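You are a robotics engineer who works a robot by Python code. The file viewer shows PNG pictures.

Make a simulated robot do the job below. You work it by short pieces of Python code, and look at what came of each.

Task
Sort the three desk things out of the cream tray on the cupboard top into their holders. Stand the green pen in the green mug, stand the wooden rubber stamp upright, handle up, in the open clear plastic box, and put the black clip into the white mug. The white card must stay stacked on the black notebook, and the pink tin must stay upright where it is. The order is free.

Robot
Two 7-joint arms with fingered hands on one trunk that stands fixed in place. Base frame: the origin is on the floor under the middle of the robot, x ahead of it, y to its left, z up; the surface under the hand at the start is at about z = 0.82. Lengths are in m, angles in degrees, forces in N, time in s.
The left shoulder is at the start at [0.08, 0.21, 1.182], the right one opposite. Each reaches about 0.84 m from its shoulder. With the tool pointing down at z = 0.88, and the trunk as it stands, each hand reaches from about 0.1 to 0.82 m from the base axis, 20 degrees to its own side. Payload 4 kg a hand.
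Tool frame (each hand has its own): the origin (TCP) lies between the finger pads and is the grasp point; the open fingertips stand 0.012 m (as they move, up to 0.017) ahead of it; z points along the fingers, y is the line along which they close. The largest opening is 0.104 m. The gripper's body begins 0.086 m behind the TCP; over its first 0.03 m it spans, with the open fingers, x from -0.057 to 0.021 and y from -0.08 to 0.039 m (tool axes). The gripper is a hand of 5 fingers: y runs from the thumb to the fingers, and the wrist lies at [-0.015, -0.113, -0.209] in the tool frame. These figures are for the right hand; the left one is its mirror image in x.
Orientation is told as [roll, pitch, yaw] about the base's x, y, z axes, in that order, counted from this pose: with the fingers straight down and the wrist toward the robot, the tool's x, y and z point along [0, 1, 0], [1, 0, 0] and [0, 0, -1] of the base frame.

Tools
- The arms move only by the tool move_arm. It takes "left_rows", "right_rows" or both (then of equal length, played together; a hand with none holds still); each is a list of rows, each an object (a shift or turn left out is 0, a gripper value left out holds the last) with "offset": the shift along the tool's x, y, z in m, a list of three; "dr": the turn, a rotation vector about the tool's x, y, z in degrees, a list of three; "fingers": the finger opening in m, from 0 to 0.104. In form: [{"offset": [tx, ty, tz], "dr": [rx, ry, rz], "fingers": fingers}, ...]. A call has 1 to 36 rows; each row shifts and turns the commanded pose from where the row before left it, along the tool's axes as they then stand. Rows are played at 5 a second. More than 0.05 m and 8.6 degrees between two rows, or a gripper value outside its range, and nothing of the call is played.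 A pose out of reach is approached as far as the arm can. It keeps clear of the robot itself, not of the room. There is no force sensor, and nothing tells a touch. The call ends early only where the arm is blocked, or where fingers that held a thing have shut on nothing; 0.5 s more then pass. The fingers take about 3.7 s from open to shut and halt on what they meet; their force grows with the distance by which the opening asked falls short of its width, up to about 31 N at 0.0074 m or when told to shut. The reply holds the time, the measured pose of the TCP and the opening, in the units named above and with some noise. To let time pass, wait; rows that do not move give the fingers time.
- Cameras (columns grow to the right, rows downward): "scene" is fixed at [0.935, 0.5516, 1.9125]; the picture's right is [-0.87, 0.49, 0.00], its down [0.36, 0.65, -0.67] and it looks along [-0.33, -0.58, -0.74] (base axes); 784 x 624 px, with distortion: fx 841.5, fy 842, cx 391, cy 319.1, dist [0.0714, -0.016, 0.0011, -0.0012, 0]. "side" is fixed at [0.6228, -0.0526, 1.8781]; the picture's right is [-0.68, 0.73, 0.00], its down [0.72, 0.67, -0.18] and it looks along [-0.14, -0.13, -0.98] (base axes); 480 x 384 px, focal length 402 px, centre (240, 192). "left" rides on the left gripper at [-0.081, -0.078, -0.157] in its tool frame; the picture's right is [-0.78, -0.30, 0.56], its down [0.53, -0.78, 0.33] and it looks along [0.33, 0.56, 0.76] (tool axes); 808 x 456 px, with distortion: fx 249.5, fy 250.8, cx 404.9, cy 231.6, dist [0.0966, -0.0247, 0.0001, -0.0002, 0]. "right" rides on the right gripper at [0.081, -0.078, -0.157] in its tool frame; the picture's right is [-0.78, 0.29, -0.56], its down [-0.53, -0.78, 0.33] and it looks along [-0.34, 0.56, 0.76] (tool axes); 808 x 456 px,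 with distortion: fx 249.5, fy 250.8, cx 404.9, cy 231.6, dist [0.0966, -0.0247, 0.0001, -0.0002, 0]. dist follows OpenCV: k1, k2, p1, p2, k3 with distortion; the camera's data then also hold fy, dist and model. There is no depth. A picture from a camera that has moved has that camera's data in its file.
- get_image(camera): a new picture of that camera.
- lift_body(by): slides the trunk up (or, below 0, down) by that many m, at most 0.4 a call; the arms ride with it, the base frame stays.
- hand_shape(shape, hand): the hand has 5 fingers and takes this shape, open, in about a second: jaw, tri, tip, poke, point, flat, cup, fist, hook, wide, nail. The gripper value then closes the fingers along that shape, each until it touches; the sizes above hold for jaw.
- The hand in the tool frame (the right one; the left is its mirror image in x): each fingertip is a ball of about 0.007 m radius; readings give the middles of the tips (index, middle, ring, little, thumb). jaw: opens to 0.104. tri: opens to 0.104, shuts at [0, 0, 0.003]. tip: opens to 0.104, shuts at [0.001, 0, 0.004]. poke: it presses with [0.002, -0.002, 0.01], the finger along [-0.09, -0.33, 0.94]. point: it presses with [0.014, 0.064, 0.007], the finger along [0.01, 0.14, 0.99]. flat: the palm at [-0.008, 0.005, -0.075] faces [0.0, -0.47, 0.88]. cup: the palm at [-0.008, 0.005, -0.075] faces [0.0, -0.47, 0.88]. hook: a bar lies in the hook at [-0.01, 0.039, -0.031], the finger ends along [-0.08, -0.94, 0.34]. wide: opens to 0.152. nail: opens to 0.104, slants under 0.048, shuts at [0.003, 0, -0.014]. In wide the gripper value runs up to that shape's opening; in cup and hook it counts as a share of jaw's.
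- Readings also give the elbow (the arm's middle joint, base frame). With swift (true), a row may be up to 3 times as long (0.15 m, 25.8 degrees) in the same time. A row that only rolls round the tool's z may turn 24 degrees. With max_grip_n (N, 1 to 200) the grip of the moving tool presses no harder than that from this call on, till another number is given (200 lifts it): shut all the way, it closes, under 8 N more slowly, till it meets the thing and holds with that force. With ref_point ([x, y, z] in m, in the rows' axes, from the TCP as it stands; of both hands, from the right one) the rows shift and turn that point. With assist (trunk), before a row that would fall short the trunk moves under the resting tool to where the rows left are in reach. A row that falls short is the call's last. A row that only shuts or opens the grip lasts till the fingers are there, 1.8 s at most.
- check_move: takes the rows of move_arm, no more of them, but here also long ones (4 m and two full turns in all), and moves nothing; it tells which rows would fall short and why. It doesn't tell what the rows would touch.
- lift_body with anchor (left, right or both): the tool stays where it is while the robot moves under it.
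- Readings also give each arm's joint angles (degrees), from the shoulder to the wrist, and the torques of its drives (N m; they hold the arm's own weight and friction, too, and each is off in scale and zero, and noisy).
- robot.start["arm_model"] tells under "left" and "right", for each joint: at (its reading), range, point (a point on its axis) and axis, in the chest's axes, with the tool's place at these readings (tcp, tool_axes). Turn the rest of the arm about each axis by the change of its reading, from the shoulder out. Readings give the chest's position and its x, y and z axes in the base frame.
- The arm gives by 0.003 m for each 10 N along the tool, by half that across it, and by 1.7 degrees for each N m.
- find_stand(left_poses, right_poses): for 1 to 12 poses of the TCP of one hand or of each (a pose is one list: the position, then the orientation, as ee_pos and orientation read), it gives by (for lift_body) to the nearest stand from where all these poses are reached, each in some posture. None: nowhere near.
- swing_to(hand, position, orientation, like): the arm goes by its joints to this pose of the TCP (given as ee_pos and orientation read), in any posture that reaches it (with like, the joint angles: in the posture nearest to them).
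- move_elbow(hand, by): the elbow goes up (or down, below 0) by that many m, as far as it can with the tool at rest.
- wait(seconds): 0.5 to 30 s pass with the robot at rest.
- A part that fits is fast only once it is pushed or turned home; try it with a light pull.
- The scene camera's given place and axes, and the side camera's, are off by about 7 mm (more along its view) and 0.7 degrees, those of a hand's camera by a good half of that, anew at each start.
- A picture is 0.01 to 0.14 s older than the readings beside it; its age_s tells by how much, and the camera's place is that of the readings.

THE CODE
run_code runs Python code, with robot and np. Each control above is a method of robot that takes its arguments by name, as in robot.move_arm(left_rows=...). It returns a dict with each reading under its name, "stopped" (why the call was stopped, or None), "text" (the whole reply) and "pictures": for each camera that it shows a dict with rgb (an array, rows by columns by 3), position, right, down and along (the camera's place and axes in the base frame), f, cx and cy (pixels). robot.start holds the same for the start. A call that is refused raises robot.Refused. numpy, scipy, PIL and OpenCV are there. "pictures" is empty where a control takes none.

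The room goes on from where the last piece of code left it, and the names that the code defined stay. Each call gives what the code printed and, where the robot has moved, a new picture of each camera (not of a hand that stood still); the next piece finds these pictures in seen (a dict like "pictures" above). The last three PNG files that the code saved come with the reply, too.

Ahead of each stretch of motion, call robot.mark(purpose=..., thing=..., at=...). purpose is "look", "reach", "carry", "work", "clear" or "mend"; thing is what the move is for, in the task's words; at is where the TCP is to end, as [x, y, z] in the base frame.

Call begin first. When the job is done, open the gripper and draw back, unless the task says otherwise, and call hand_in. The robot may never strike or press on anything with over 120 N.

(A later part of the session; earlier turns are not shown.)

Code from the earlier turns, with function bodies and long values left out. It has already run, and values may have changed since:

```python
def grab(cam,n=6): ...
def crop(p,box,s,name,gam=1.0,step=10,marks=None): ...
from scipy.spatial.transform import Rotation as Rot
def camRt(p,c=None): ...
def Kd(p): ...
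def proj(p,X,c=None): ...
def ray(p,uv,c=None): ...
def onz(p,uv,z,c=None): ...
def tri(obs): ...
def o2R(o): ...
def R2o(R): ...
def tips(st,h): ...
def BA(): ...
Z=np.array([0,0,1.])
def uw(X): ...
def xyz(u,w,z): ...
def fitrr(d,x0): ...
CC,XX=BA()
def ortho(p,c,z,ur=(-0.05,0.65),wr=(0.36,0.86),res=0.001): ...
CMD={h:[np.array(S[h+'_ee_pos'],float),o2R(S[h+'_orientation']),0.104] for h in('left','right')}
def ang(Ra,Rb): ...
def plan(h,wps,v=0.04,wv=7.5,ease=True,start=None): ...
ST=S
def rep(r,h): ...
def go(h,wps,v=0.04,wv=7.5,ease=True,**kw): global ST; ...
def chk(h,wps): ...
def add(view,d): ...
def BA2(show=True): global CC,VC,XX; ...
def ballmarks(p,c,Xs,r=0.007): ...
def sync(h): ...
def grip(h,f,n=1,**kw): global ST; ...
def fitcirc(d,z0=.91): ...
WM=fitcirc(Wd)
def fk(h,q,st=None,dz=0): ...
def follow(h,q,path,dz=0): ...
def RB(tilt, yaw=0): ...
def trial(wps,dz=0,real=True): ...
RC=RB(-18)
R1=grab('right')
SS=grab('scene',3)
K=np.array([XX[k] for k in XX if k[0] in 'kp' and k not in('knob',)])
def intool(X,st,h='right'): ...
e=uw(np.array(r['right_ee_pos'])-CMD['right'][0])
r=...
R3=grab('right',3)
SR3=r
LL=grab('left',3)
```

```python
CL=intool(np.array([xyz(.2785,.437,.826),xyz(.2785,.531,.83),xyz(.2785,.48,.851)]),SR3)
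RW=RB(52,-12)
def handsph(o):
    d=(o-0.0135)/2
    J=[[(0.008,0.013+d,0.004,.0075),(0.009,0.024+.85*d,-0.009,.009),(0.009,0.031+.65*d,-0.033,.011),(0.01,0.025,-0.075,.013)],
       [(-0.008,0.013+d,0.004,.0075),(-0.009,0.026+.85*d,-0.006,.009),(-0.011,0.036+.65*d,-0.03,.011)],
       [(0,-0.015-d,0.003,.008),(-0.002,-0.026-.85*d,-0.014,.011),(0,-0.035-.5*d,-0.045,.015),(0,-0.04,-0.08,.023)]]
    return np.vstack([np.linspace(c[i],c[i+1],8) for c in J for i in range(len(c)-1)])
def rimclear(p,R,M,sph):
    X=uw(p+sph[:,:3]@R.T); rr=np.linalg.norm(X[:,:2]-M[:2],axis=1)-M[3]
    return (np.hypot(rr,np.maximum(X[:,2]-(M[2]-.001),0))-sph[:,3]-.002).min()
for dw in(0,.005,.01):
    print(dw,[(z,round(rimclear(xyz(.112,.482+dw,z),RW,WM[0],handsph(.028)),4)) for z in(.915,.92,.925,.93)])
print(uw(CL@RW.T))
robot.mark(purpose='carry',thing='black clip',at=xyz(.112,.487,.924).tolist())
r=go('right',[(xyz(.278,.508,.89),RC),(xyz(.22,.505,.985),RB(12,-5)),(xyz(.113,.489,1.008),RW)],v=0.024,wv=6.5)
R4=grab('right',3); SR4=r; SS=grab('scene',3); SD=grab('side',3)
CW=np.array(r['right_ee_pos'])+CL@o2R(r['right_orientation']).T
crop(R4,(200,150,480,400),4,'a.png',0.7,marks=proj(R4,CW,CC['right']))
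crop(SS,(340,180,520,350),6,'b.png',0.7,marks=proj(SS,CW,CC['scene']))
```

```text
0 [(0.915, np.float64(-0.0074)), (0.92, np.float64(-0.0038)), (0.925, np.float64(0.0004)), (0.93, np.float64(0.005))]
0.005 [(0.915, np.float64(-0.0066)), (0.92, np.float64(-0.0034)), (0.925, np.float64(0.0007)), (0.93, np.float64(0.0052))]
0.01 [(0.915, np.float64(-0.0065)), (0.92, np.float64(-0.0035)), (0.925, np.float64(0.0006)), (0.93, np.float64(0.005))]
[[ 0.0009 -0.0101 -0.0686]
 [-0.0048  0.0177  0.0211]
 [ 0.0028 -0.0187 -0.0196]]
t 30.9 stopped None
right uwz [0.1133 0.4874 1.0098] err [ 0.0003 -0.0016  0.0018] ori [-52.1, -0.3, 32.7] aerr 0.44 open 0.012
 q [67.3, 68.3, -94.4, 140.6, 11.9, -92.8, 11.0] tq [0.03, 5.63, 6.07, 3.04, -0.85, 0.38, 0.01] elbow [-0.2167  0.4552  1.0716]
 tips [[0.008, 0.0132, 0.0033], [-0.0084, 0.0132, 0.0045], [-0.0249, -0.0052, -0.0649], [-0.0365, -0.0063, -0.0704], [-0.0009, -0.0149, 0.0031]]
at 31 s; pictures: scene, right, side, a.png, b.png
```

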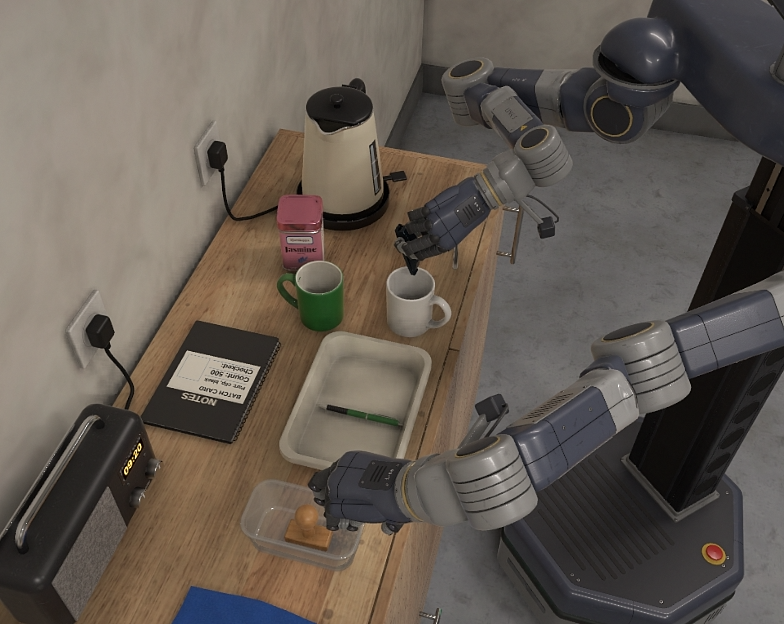

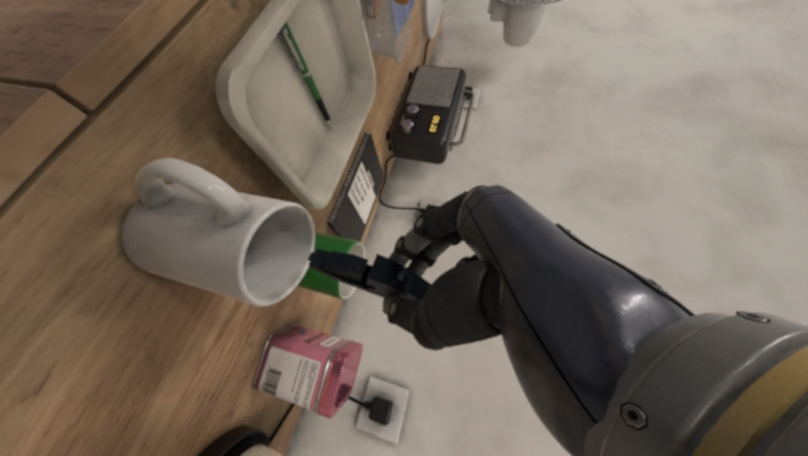

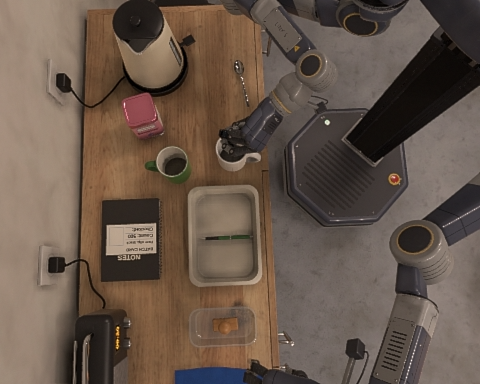

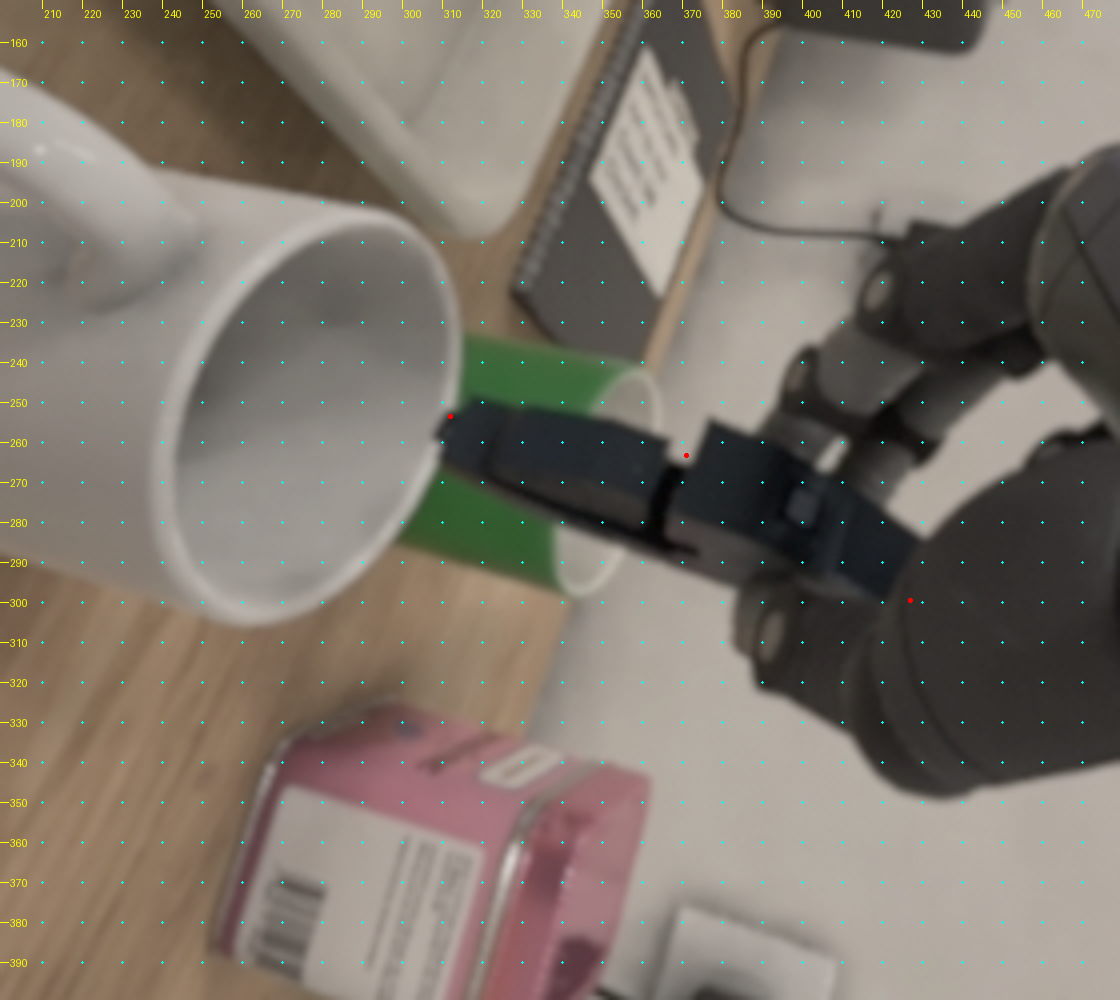

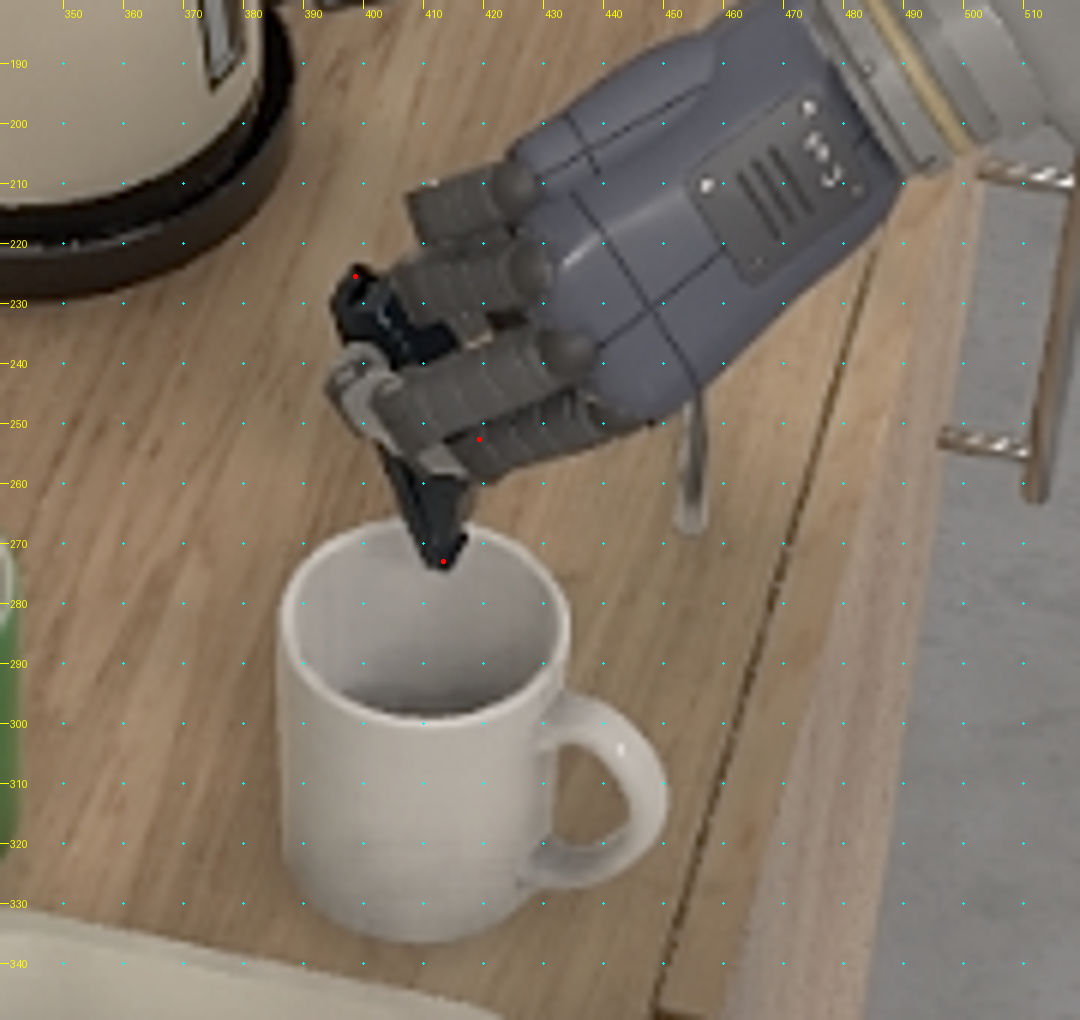

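```python
print(np.array([[rimclear(xyz(.1116+du,.4822+dw,.926),RW,WM[0],handsph(.028)) for du in(-.004,0,.004,.008)] for dw in(0,.005,.01)]))
robot.mark(purpose='carry',thing='black clip',at=xyz(.113,.488,.926).tolist())
r=go('right',[(xyz(.113,.488,.926),RW)],v=0.018)
R5=grab('right',3)
crop(R5,(230,150,480,400),4,'a.png',0.7)
if not r['stopped'] and np.linalg.norm(np.array(r['right_ee_pos'])-CMD['right'][0])<0.006:
    robot.mark(purpose='clear',thing='black clip',at=xyz(.113,.488,.926).tolist())
    r=grip('right',0.030)
R6=grab('right',3); SS=grab('scene',3)
crop(R6,(230,150,480,400),4,'b.png',0.7)
crop(SS,(340,180,520,350),6,'c.png',0.7)
```

```text
[[ 0.0036  0.0015 -0.     -0.0016]
 [ 0.004   0.0017  0.0001 -0.0017]
 [ 0.0039  0.0016 -0.0002 -0.0021]]
t 32.7 stopped None
right uwz [0.1131 0.488  0.9272] err [0.0001 0.     0.0012] ori [-52.1, -0.2, 32.7] aerr 0.37 open 0.012
 q [74.6, 62.4, -118.8, 133.8, -9.5, -81.4, 19.6] tq [0.56, 5.01, 6.04, 5.44, -0.91, 0.36, 0.05] elbow [-0.2401  0.4281  1.0525]
 tips [[0.008, 0.0132, 0.0033], [-0.0084, 0.0132, 0.0045], [-0.0249, -0.0052, -0.0649], [-0.0365, -0.0063, -0.0704], [-0.0009, -0.0149, 0.0031]]
t 34.2 stopped None
right uwz [0.1132 0.4878 0.9276] err [ 0.0002 -0.0002  0.0016] ori [-52.1, -0.2, 32.7] aerr 0.37 open 0.0287
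 q [74.6, 62.4, -118.7, 133.9, -9.3, -81.4, 19.5] tq [0.22, 4.87, 5.75, 5.3, -0.95, 0.29, 0.03] elbow [-0.2401  0.4281  1.0525]
 tips [[0.008, 0.0217, 0.0052], [-0.0085, 0.0221, 0.0045], [-0.0252, -0.0063, -0.0561], [-0.0373, -0.008, -0.0622], [-0.0006, -0.0229, 0.0027]]
at 34 s; pictures: scene, right, side, a.png, b.png, c.png
```

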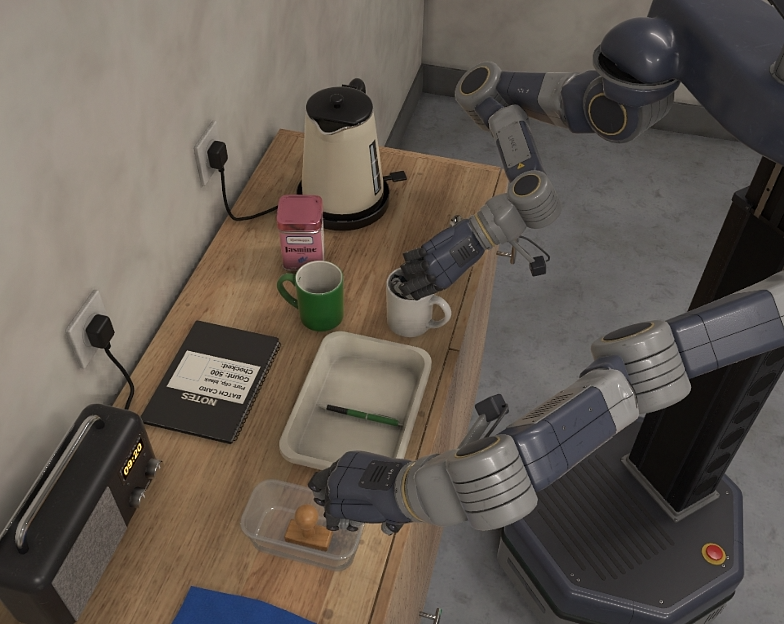

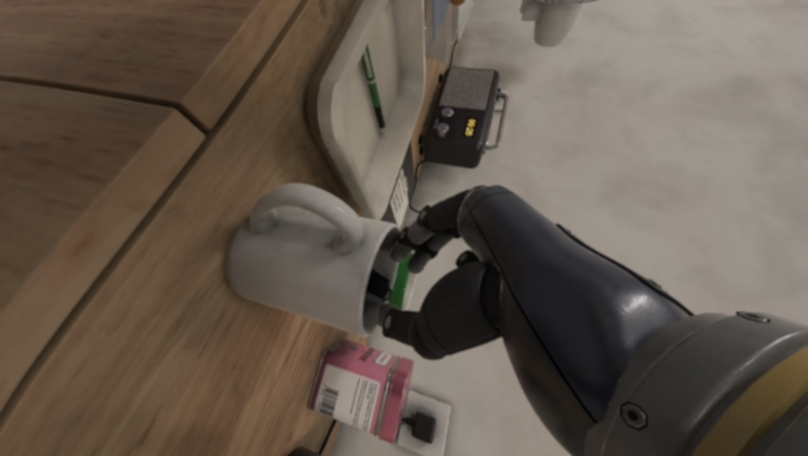

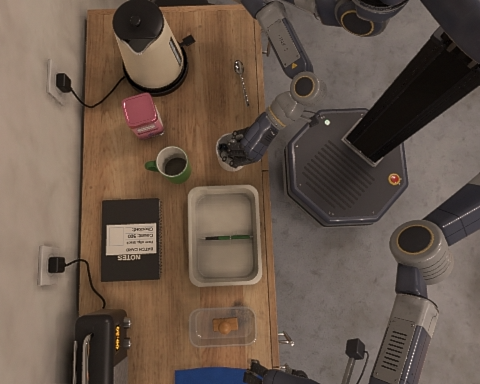

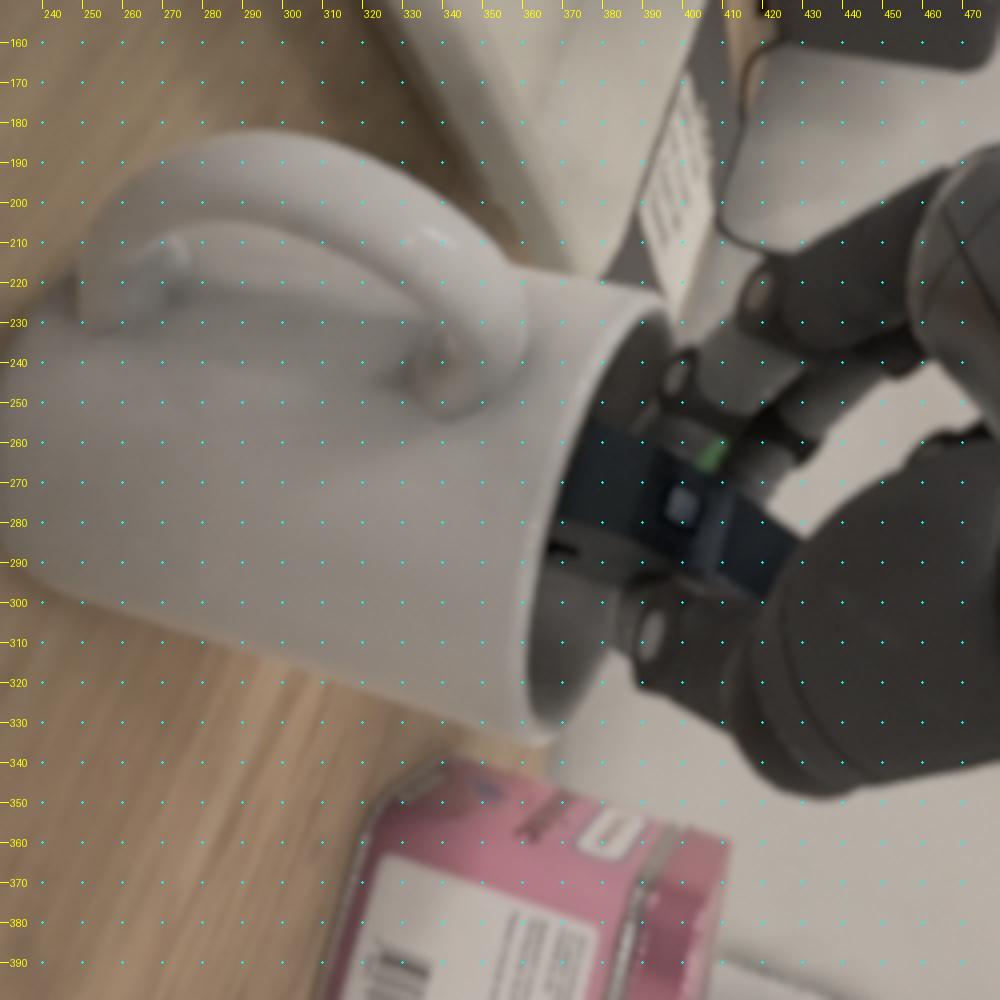

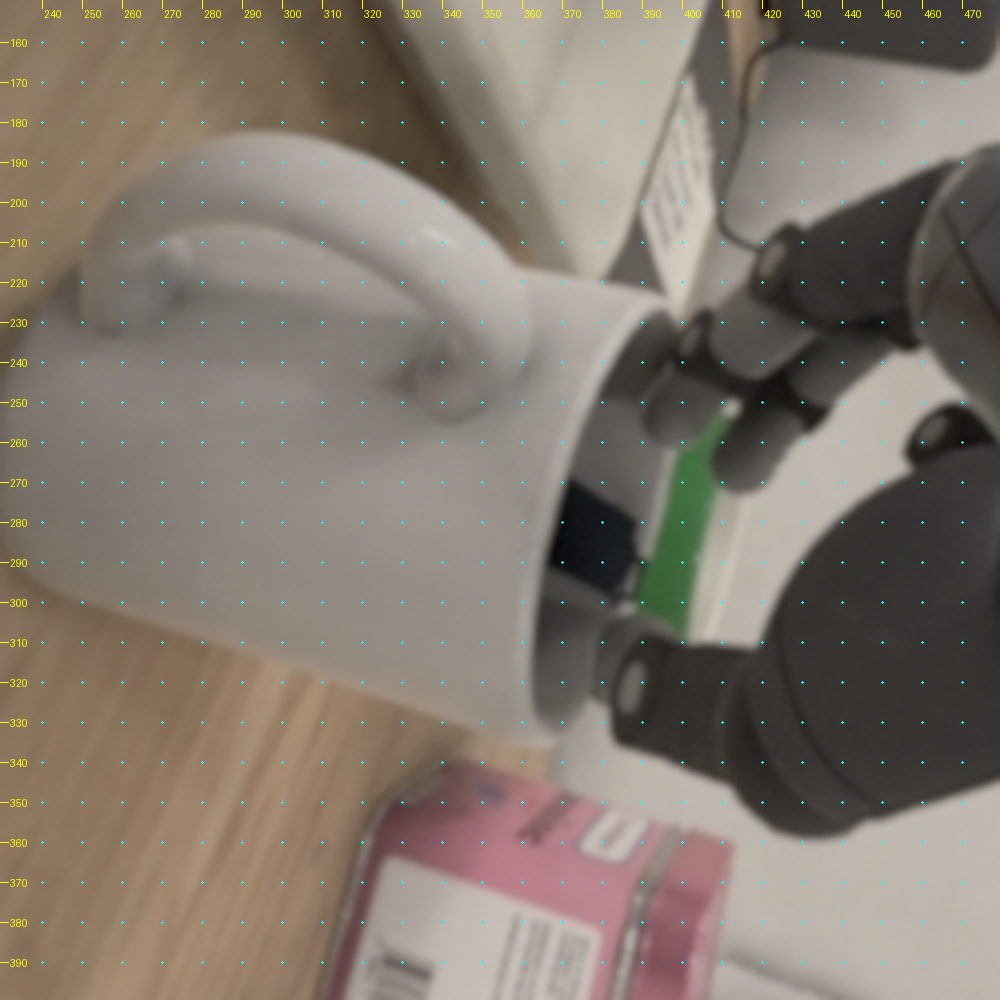

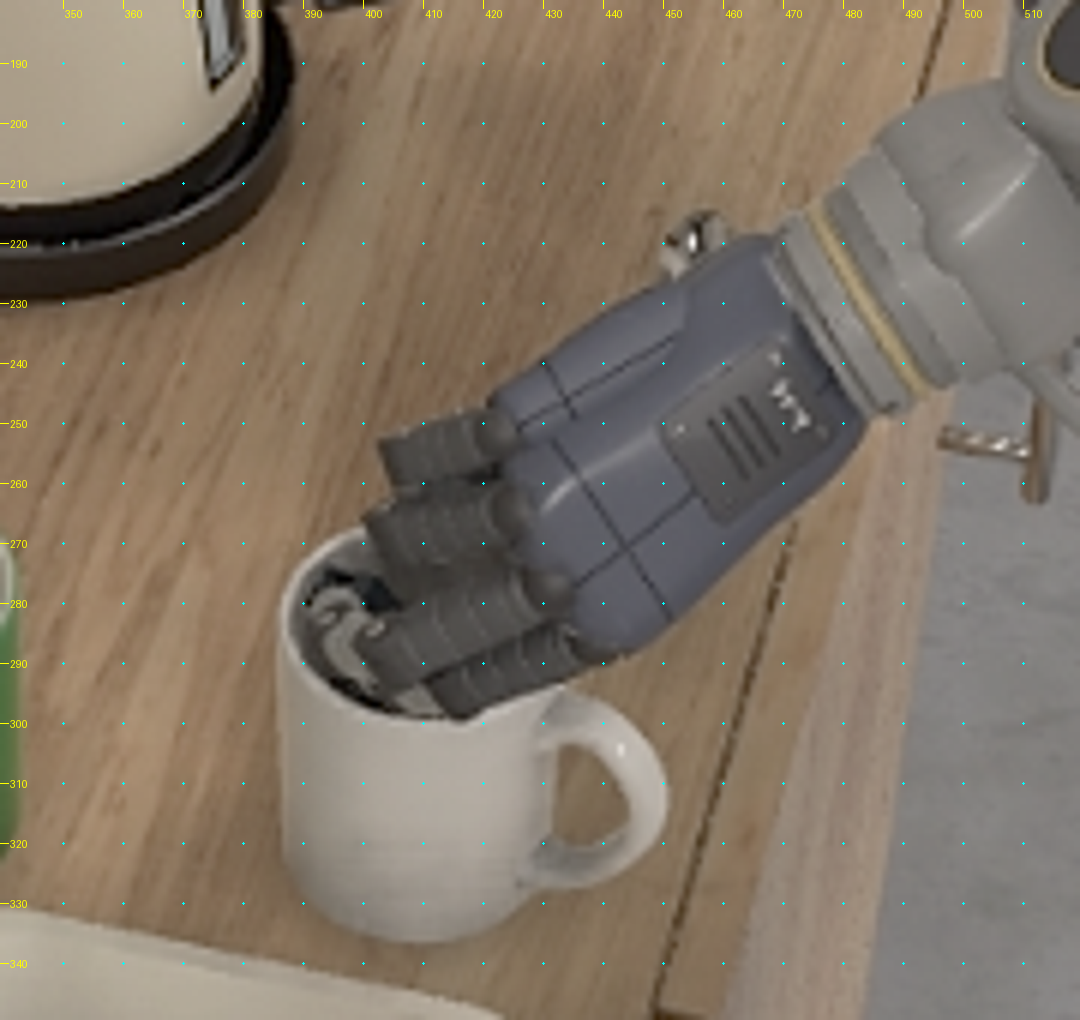

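```python
robot.mark(purpose='clear',thing='black clip',at=xyz(.15,.488,.985).tolist())
r=go('right',[(xyz(.116,.485,.958),RW),(xyz(.15,.488,.985),RB(42,-10))],v=0.022)
robot.mark(purpose='reach',thing='green pen',at=xyz(.326,.519,.815).tolist())
r=robot.hand_shape(shape='nail',hand='right'); print(r['right_opening'],r['right_fingertips']); CMD['right'][2]=min(0.104,r['right_opening'])
r=go('right',[(xyz(.285,.512,.955),RB(8,-2),0.05),(xyz(.326,.519,.865),RB(0),0.022)],v=0.03)
R7=grab('right'); SR7=r; LL=grab('left',3); SS=grab('scene',3)
KP=np.array([XX[k] for k in ['p1','p2','p3','p4']])
crop(R7,(290,190,480,400),6,'a.png',0.7,marks=np.vstack([ballmarks(R7,CC['right'],tips(ST,'right')[[0,4]]),proj(R7,KP,CC['right'])]))
crop(SS,(280,240,460,440),6,'b.png',0.7,marks=ballmarks(SS,CC['scene'],tips(ST,'right')[[0,4]]))
crop(LL,(570,0,808,200),6,'c.png',0.6)
```

```text
t 35.8 stopped None
right uwz [0.1498 0.4899 0.9869] err [-0.0002  0.0019  0.0019] ori [-41.8, 0.0, 34.9] aerr 0.22 open 0.0287
 q [64.5, 65.6, -88.2, 132.7, 22.6, -86.5, 9.1] tq [0.57, 5.55, 6.06, 3.43, -0.84, 0.71, 0.01] elbow [-0.2023  0.4577  1.0564]
 tips [[0.008, 0.0217, 0.0052], [-0.0085, 0.0221, 0.0045], [-0.0245, -0.0069, -0.0541], [-0.0373, -0.008, -0.0622], [-0.0006, -0.0229, 0.0027]]
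0.0915 [[0.002, 0.0581, 0.0024], [-0.0098, -0.0042, -0.0422], [-0.0245, -0.0069, -0.0541], [-0.0373, -0.008, -0.0622], [0.0002, -0.0595, 0.0017]]
t 40.1 stopped None
right uwz [0.326  0.5221 0.8693] err [0.     0.0031 0.0043] ori [-0.2, 0.1, 44.9] aerr 0.24 open 0.025
 q [37.4, 59.9, -69.9, 73.3, 66.3, -62.6, -19.1] tq [0.47, 8.99, 7.77, 5.52, 0.3, 0.93, 0.03] elbow [-0.0747  0.4632  1.0254]
 tips [[0.0035, 0.0168, -0.0135], [-0.0076, -0.0046, -0.0468], [-0.0245, -0.0069, -0.0541], [-0.0354, -0.0082, -0.0616], [0.0018, -0.0217, -0.0144]]
at 40 s; pictures: scene, right, side, a.png, b.png, c.png
```

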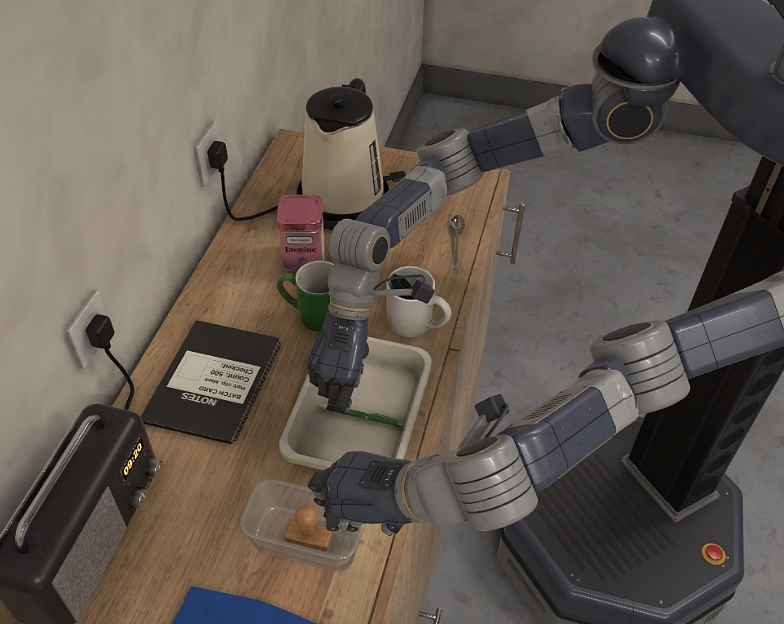

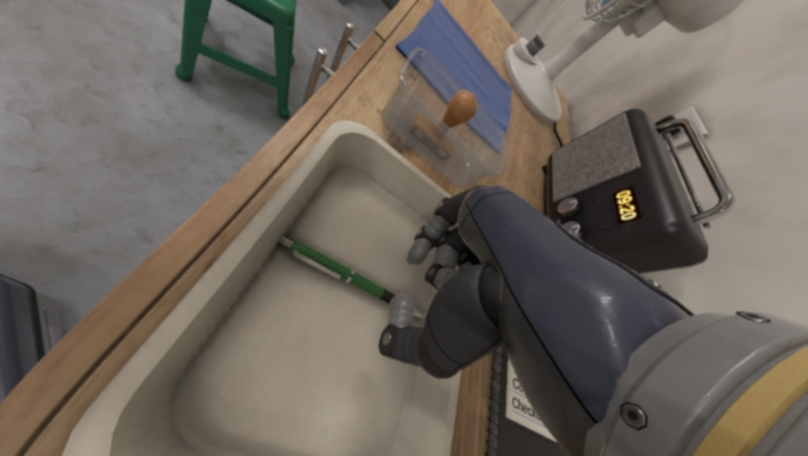

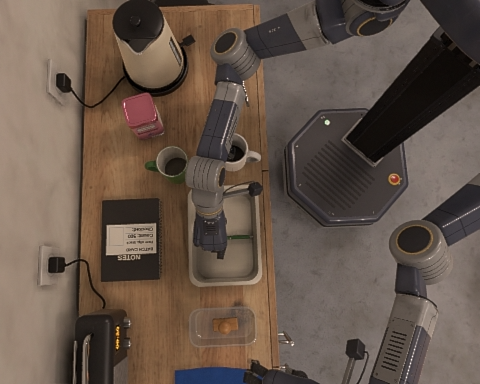

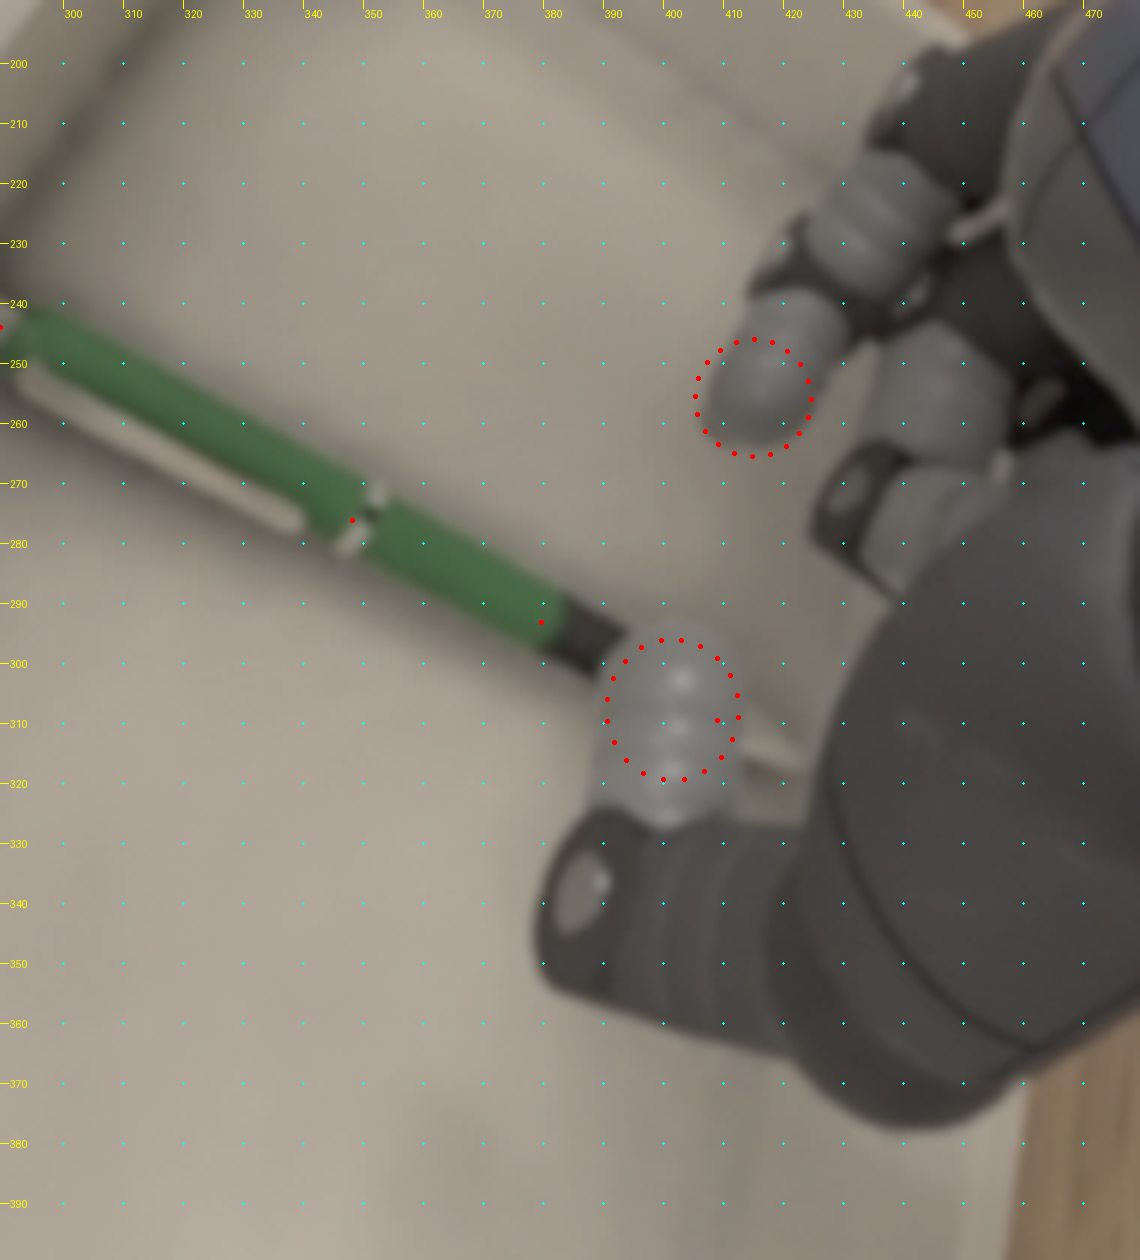

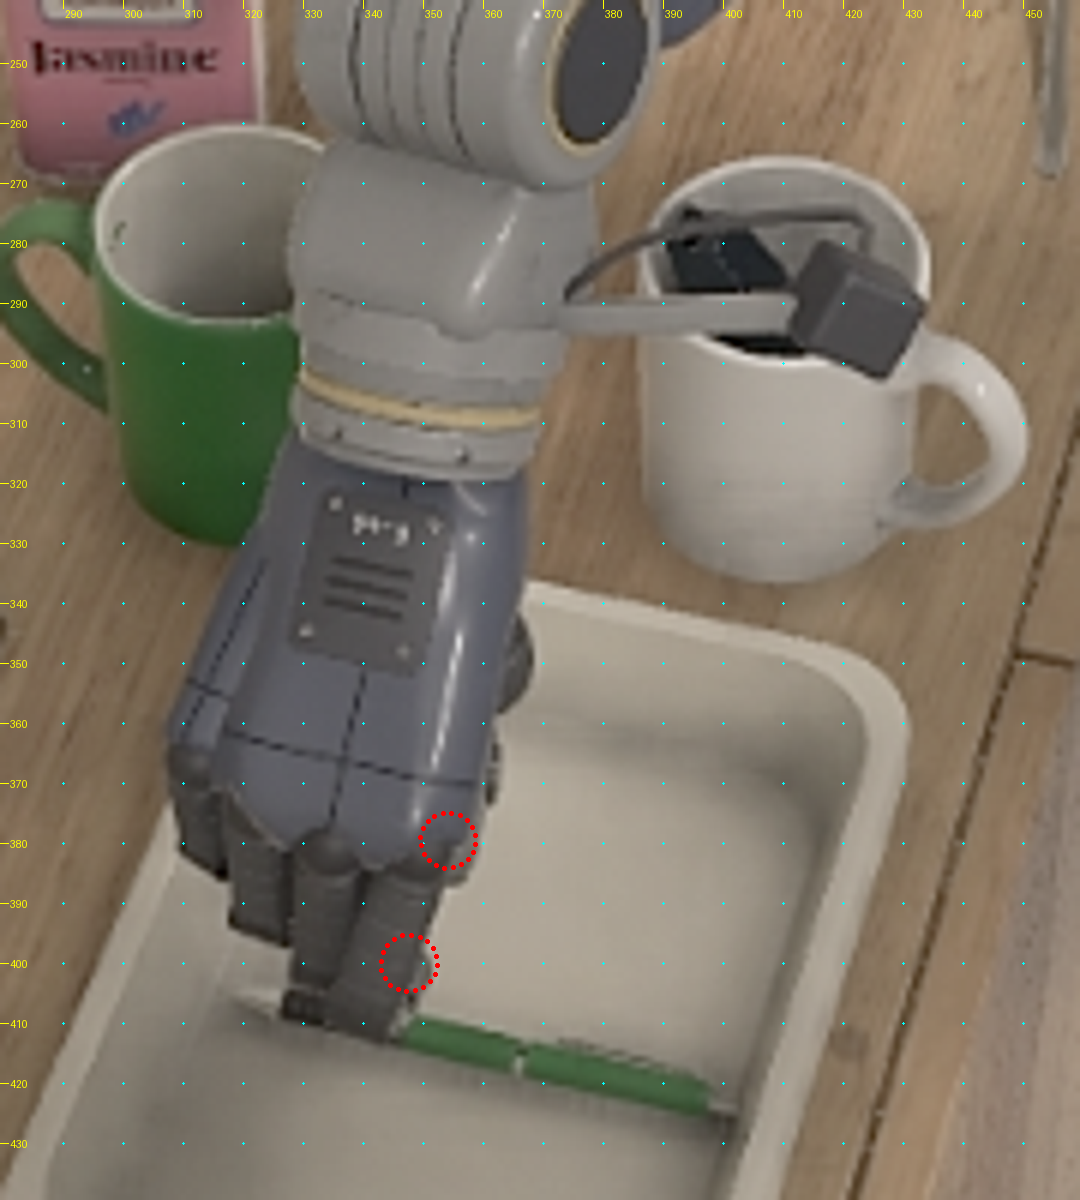

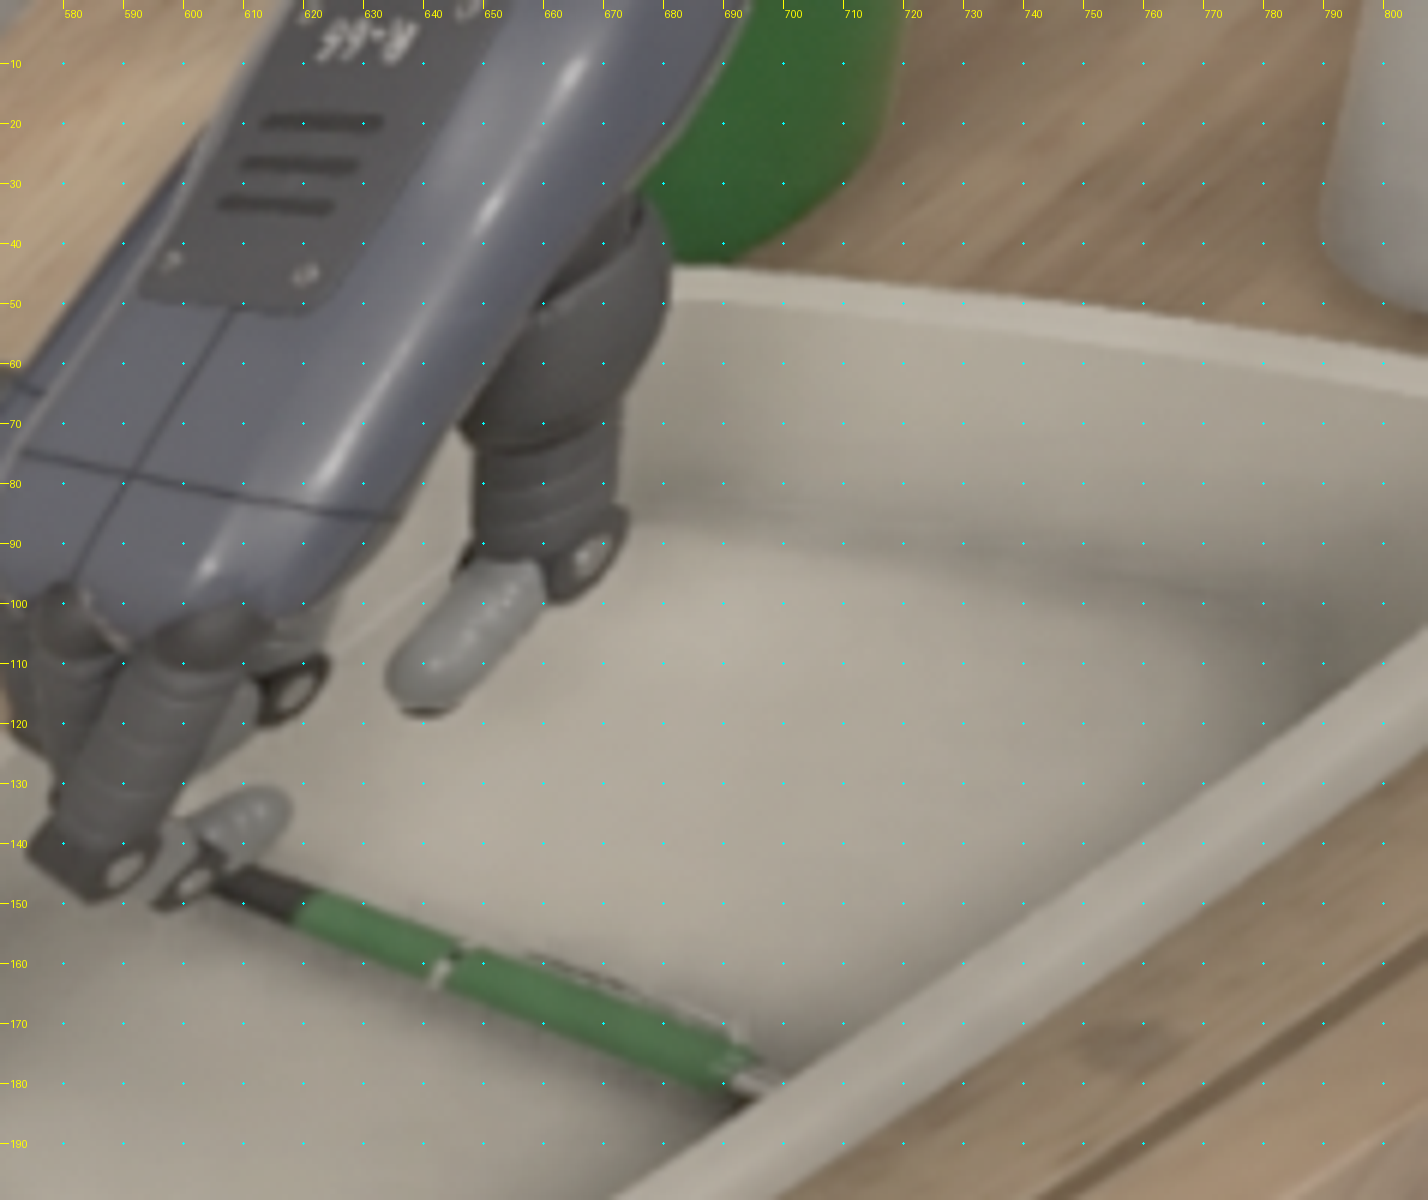

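```python
sync('right')
robot.mark(purpose='reach',thing='green pen',at=xyz(.328,.517,.815).tolist())
r=go('right',[(xyz(.328,.517,.826),None),(xyz(.328,.517,.815),None)],v=0.011)
R8=grab('right',3); SR8=r; LL=grab('left',3)
print(uw(tips(r,'right')))
crop(R8,(290,190,480,400),6,'a.png',0.7,marks=np.vstack([ballmarks(R8,CC['right'],tips(ST,'right')[[0,4]]),proj(R8,KP,CC['right'])]))
crop(LL,(550,60,750,230),6,'c.png',0.6)
```

```text
t 41.8 stopped None
right uwz [0.3299 0.5153 0.8171] err [ 0.0019 -0.0017  0.0021] ori [-0.3, -0.2, 44.7] aerr 0.47 open 0.0227
 q [36.6, 54.2, -71.4, 69.6, 63.3, -56.9, -22.4] tq [-0.36, 6.92, 4.86, 4.04, 0.29, 0.31, -0.09] elbow [-0.0762  0.4447  1.0016]
 tips [[0.0031, 0.0187, -0.0147], [-0.0088, -0.0045, -0.0472], [-0.0245, -0.0069, -0.0541], [-0.0354, -0.0082, -0.0616], [0.0024, -0.0189, -0.0152]]
[[0.3486 0.5123 0.8318]
 [0.3252 0.5239 0.8643]
 [0.3227 0.5395 0.8713]
 [0.3213 0.5504 0.8789]
 [0.311  0.5128 0.8322]]
at 42 s; pictures: scene, right, side, a.png, c.png
```

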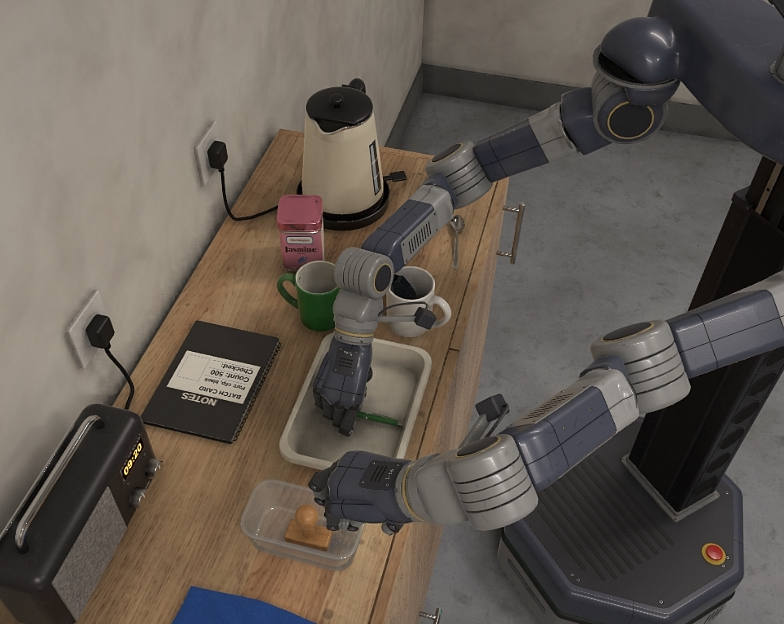

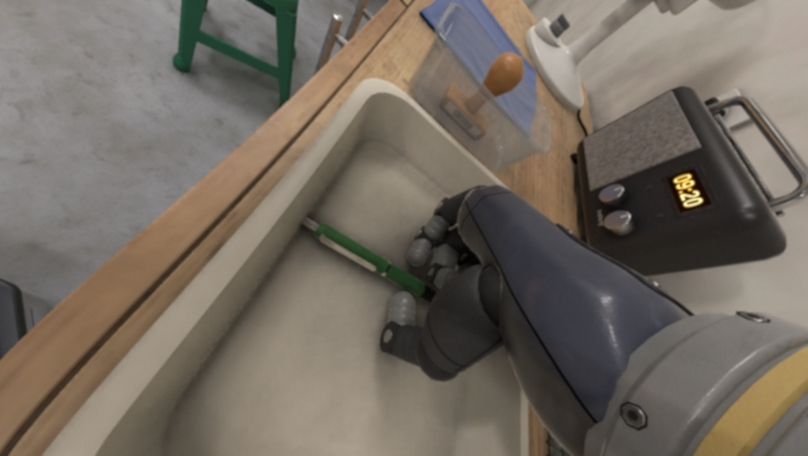

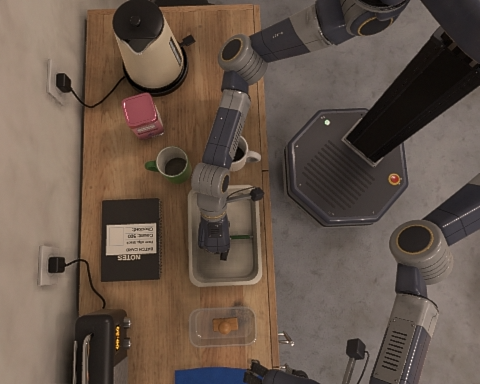

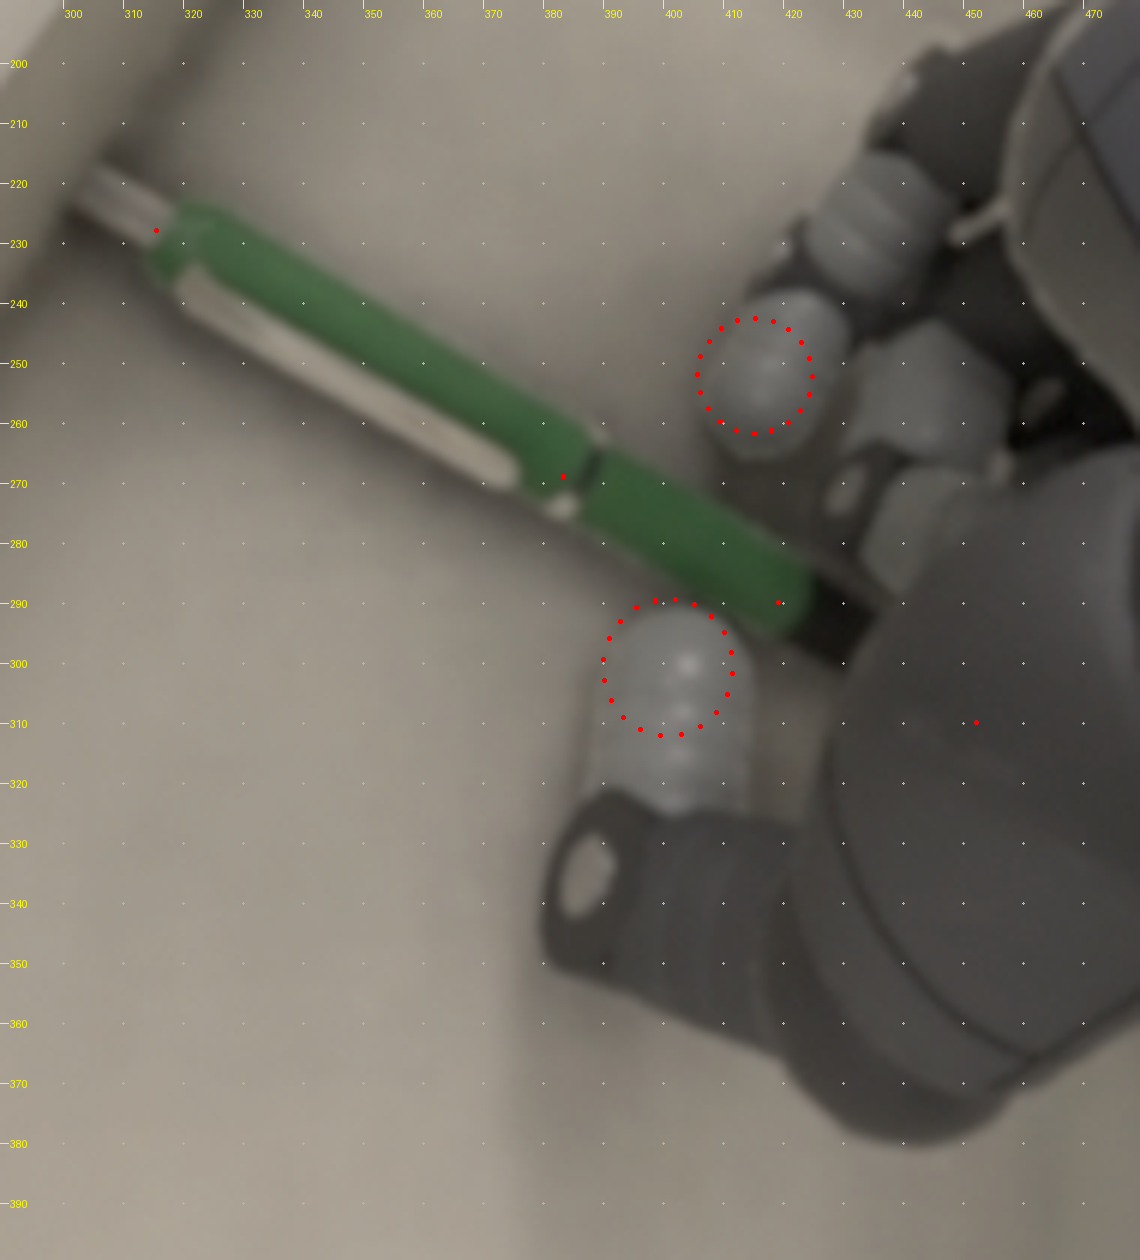

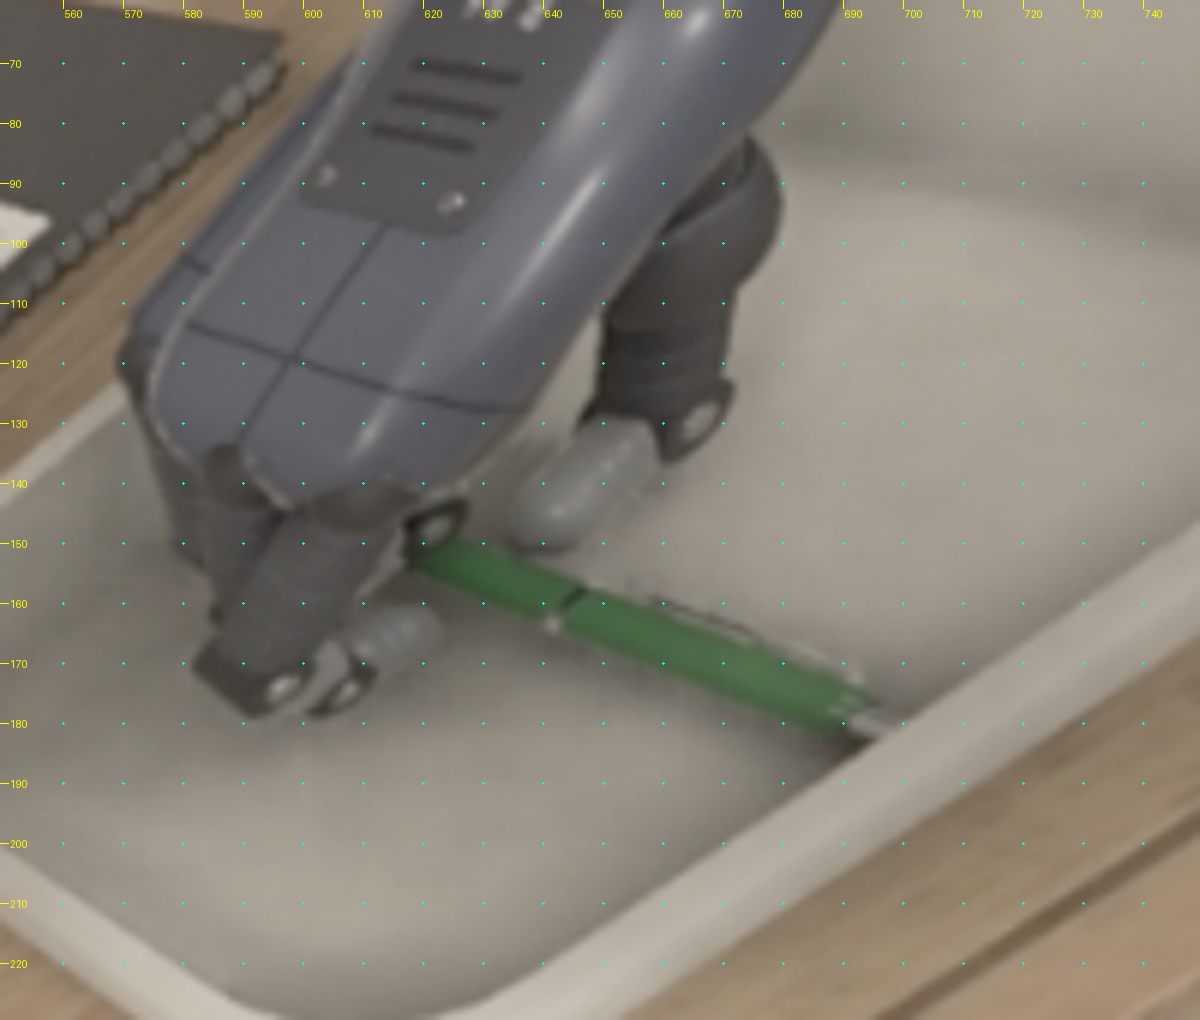

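```python
r=grip('right',0.0,max_grip_n=5)
R9=grab('right',3); SR9=r
crop(R9,(290,190,480,400),5,'a.png',0.7,marks=np.vstack([ballmarks(R9,CC['right'],tips(ST,'right')[[0,4]]),proj(R9,KP,CC['right'])]))
if 0.003<r['right_opening']<0.013:
    robot.mark(purpose='carry',thing='green pen',at=xyz(.14,.645,.93).tolist())
    r=go('right',[(xyz(.327,.519,.865),None)],v=0.008)
    R10=grab('right',3); SR10=r; LL=grab('left',3)
    crop(R10,(290,190,480,400),5,'b.png',0.7)
    crop(LL,(550,20,750,230),5,'c.png',0.6)
```

```text
t 43.3 stopped None
right uwz [0.3295 0.516  0.8154] err [ 0.0015 -0.001   0.0004] ori [-0.4, -0.3, 44.8] aerr 0.54 open 0.0079
 q [36.6, 54.2, -71.4, 69.6, 63.3, -56.9, -22.4] tq [0.53, 7.3, 4.94, 4.25, 0.04, 0.22, -0.09] elbow [-0.0752  0.4445  1.0017]
 tips [[0.004, 0.0092, -0.0151], [-0.0089, -0.0043, -0.0502], [-0.0254, -0.007, -0.0594], [-0.0358, -0.0083, -0.0651], [0.0019, -0.012, -0.0162]]
t 45.6 stopped None
right uwz [0.3277 0.5174 0.8635] err [ 0.0007 -0.0016 -0.0015] ori [-0.2, 0.0, 44.9] aerr 0.22 open 0.0054
 q [37.1, 59.1, -69.9, 73.7, 65.3, -62.4, -18.5] tq [0.02, 9.32, 7.63, 4.94, 0.41, 0.84, 0.03] elbow [-0.0748  0.4606  1.0239]
 tips [[0.0036, 0.008, -0.014], [-0.0084, -0.0033, -0.057], [-0.0245, -0.0047, -0.0639], [-0.0367, -0.0059, -0.0711], [0.0028, -0.0121, -0.0171]]
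at 46 s; pictures: scene, right, side, a.png, b.png, c.png
```

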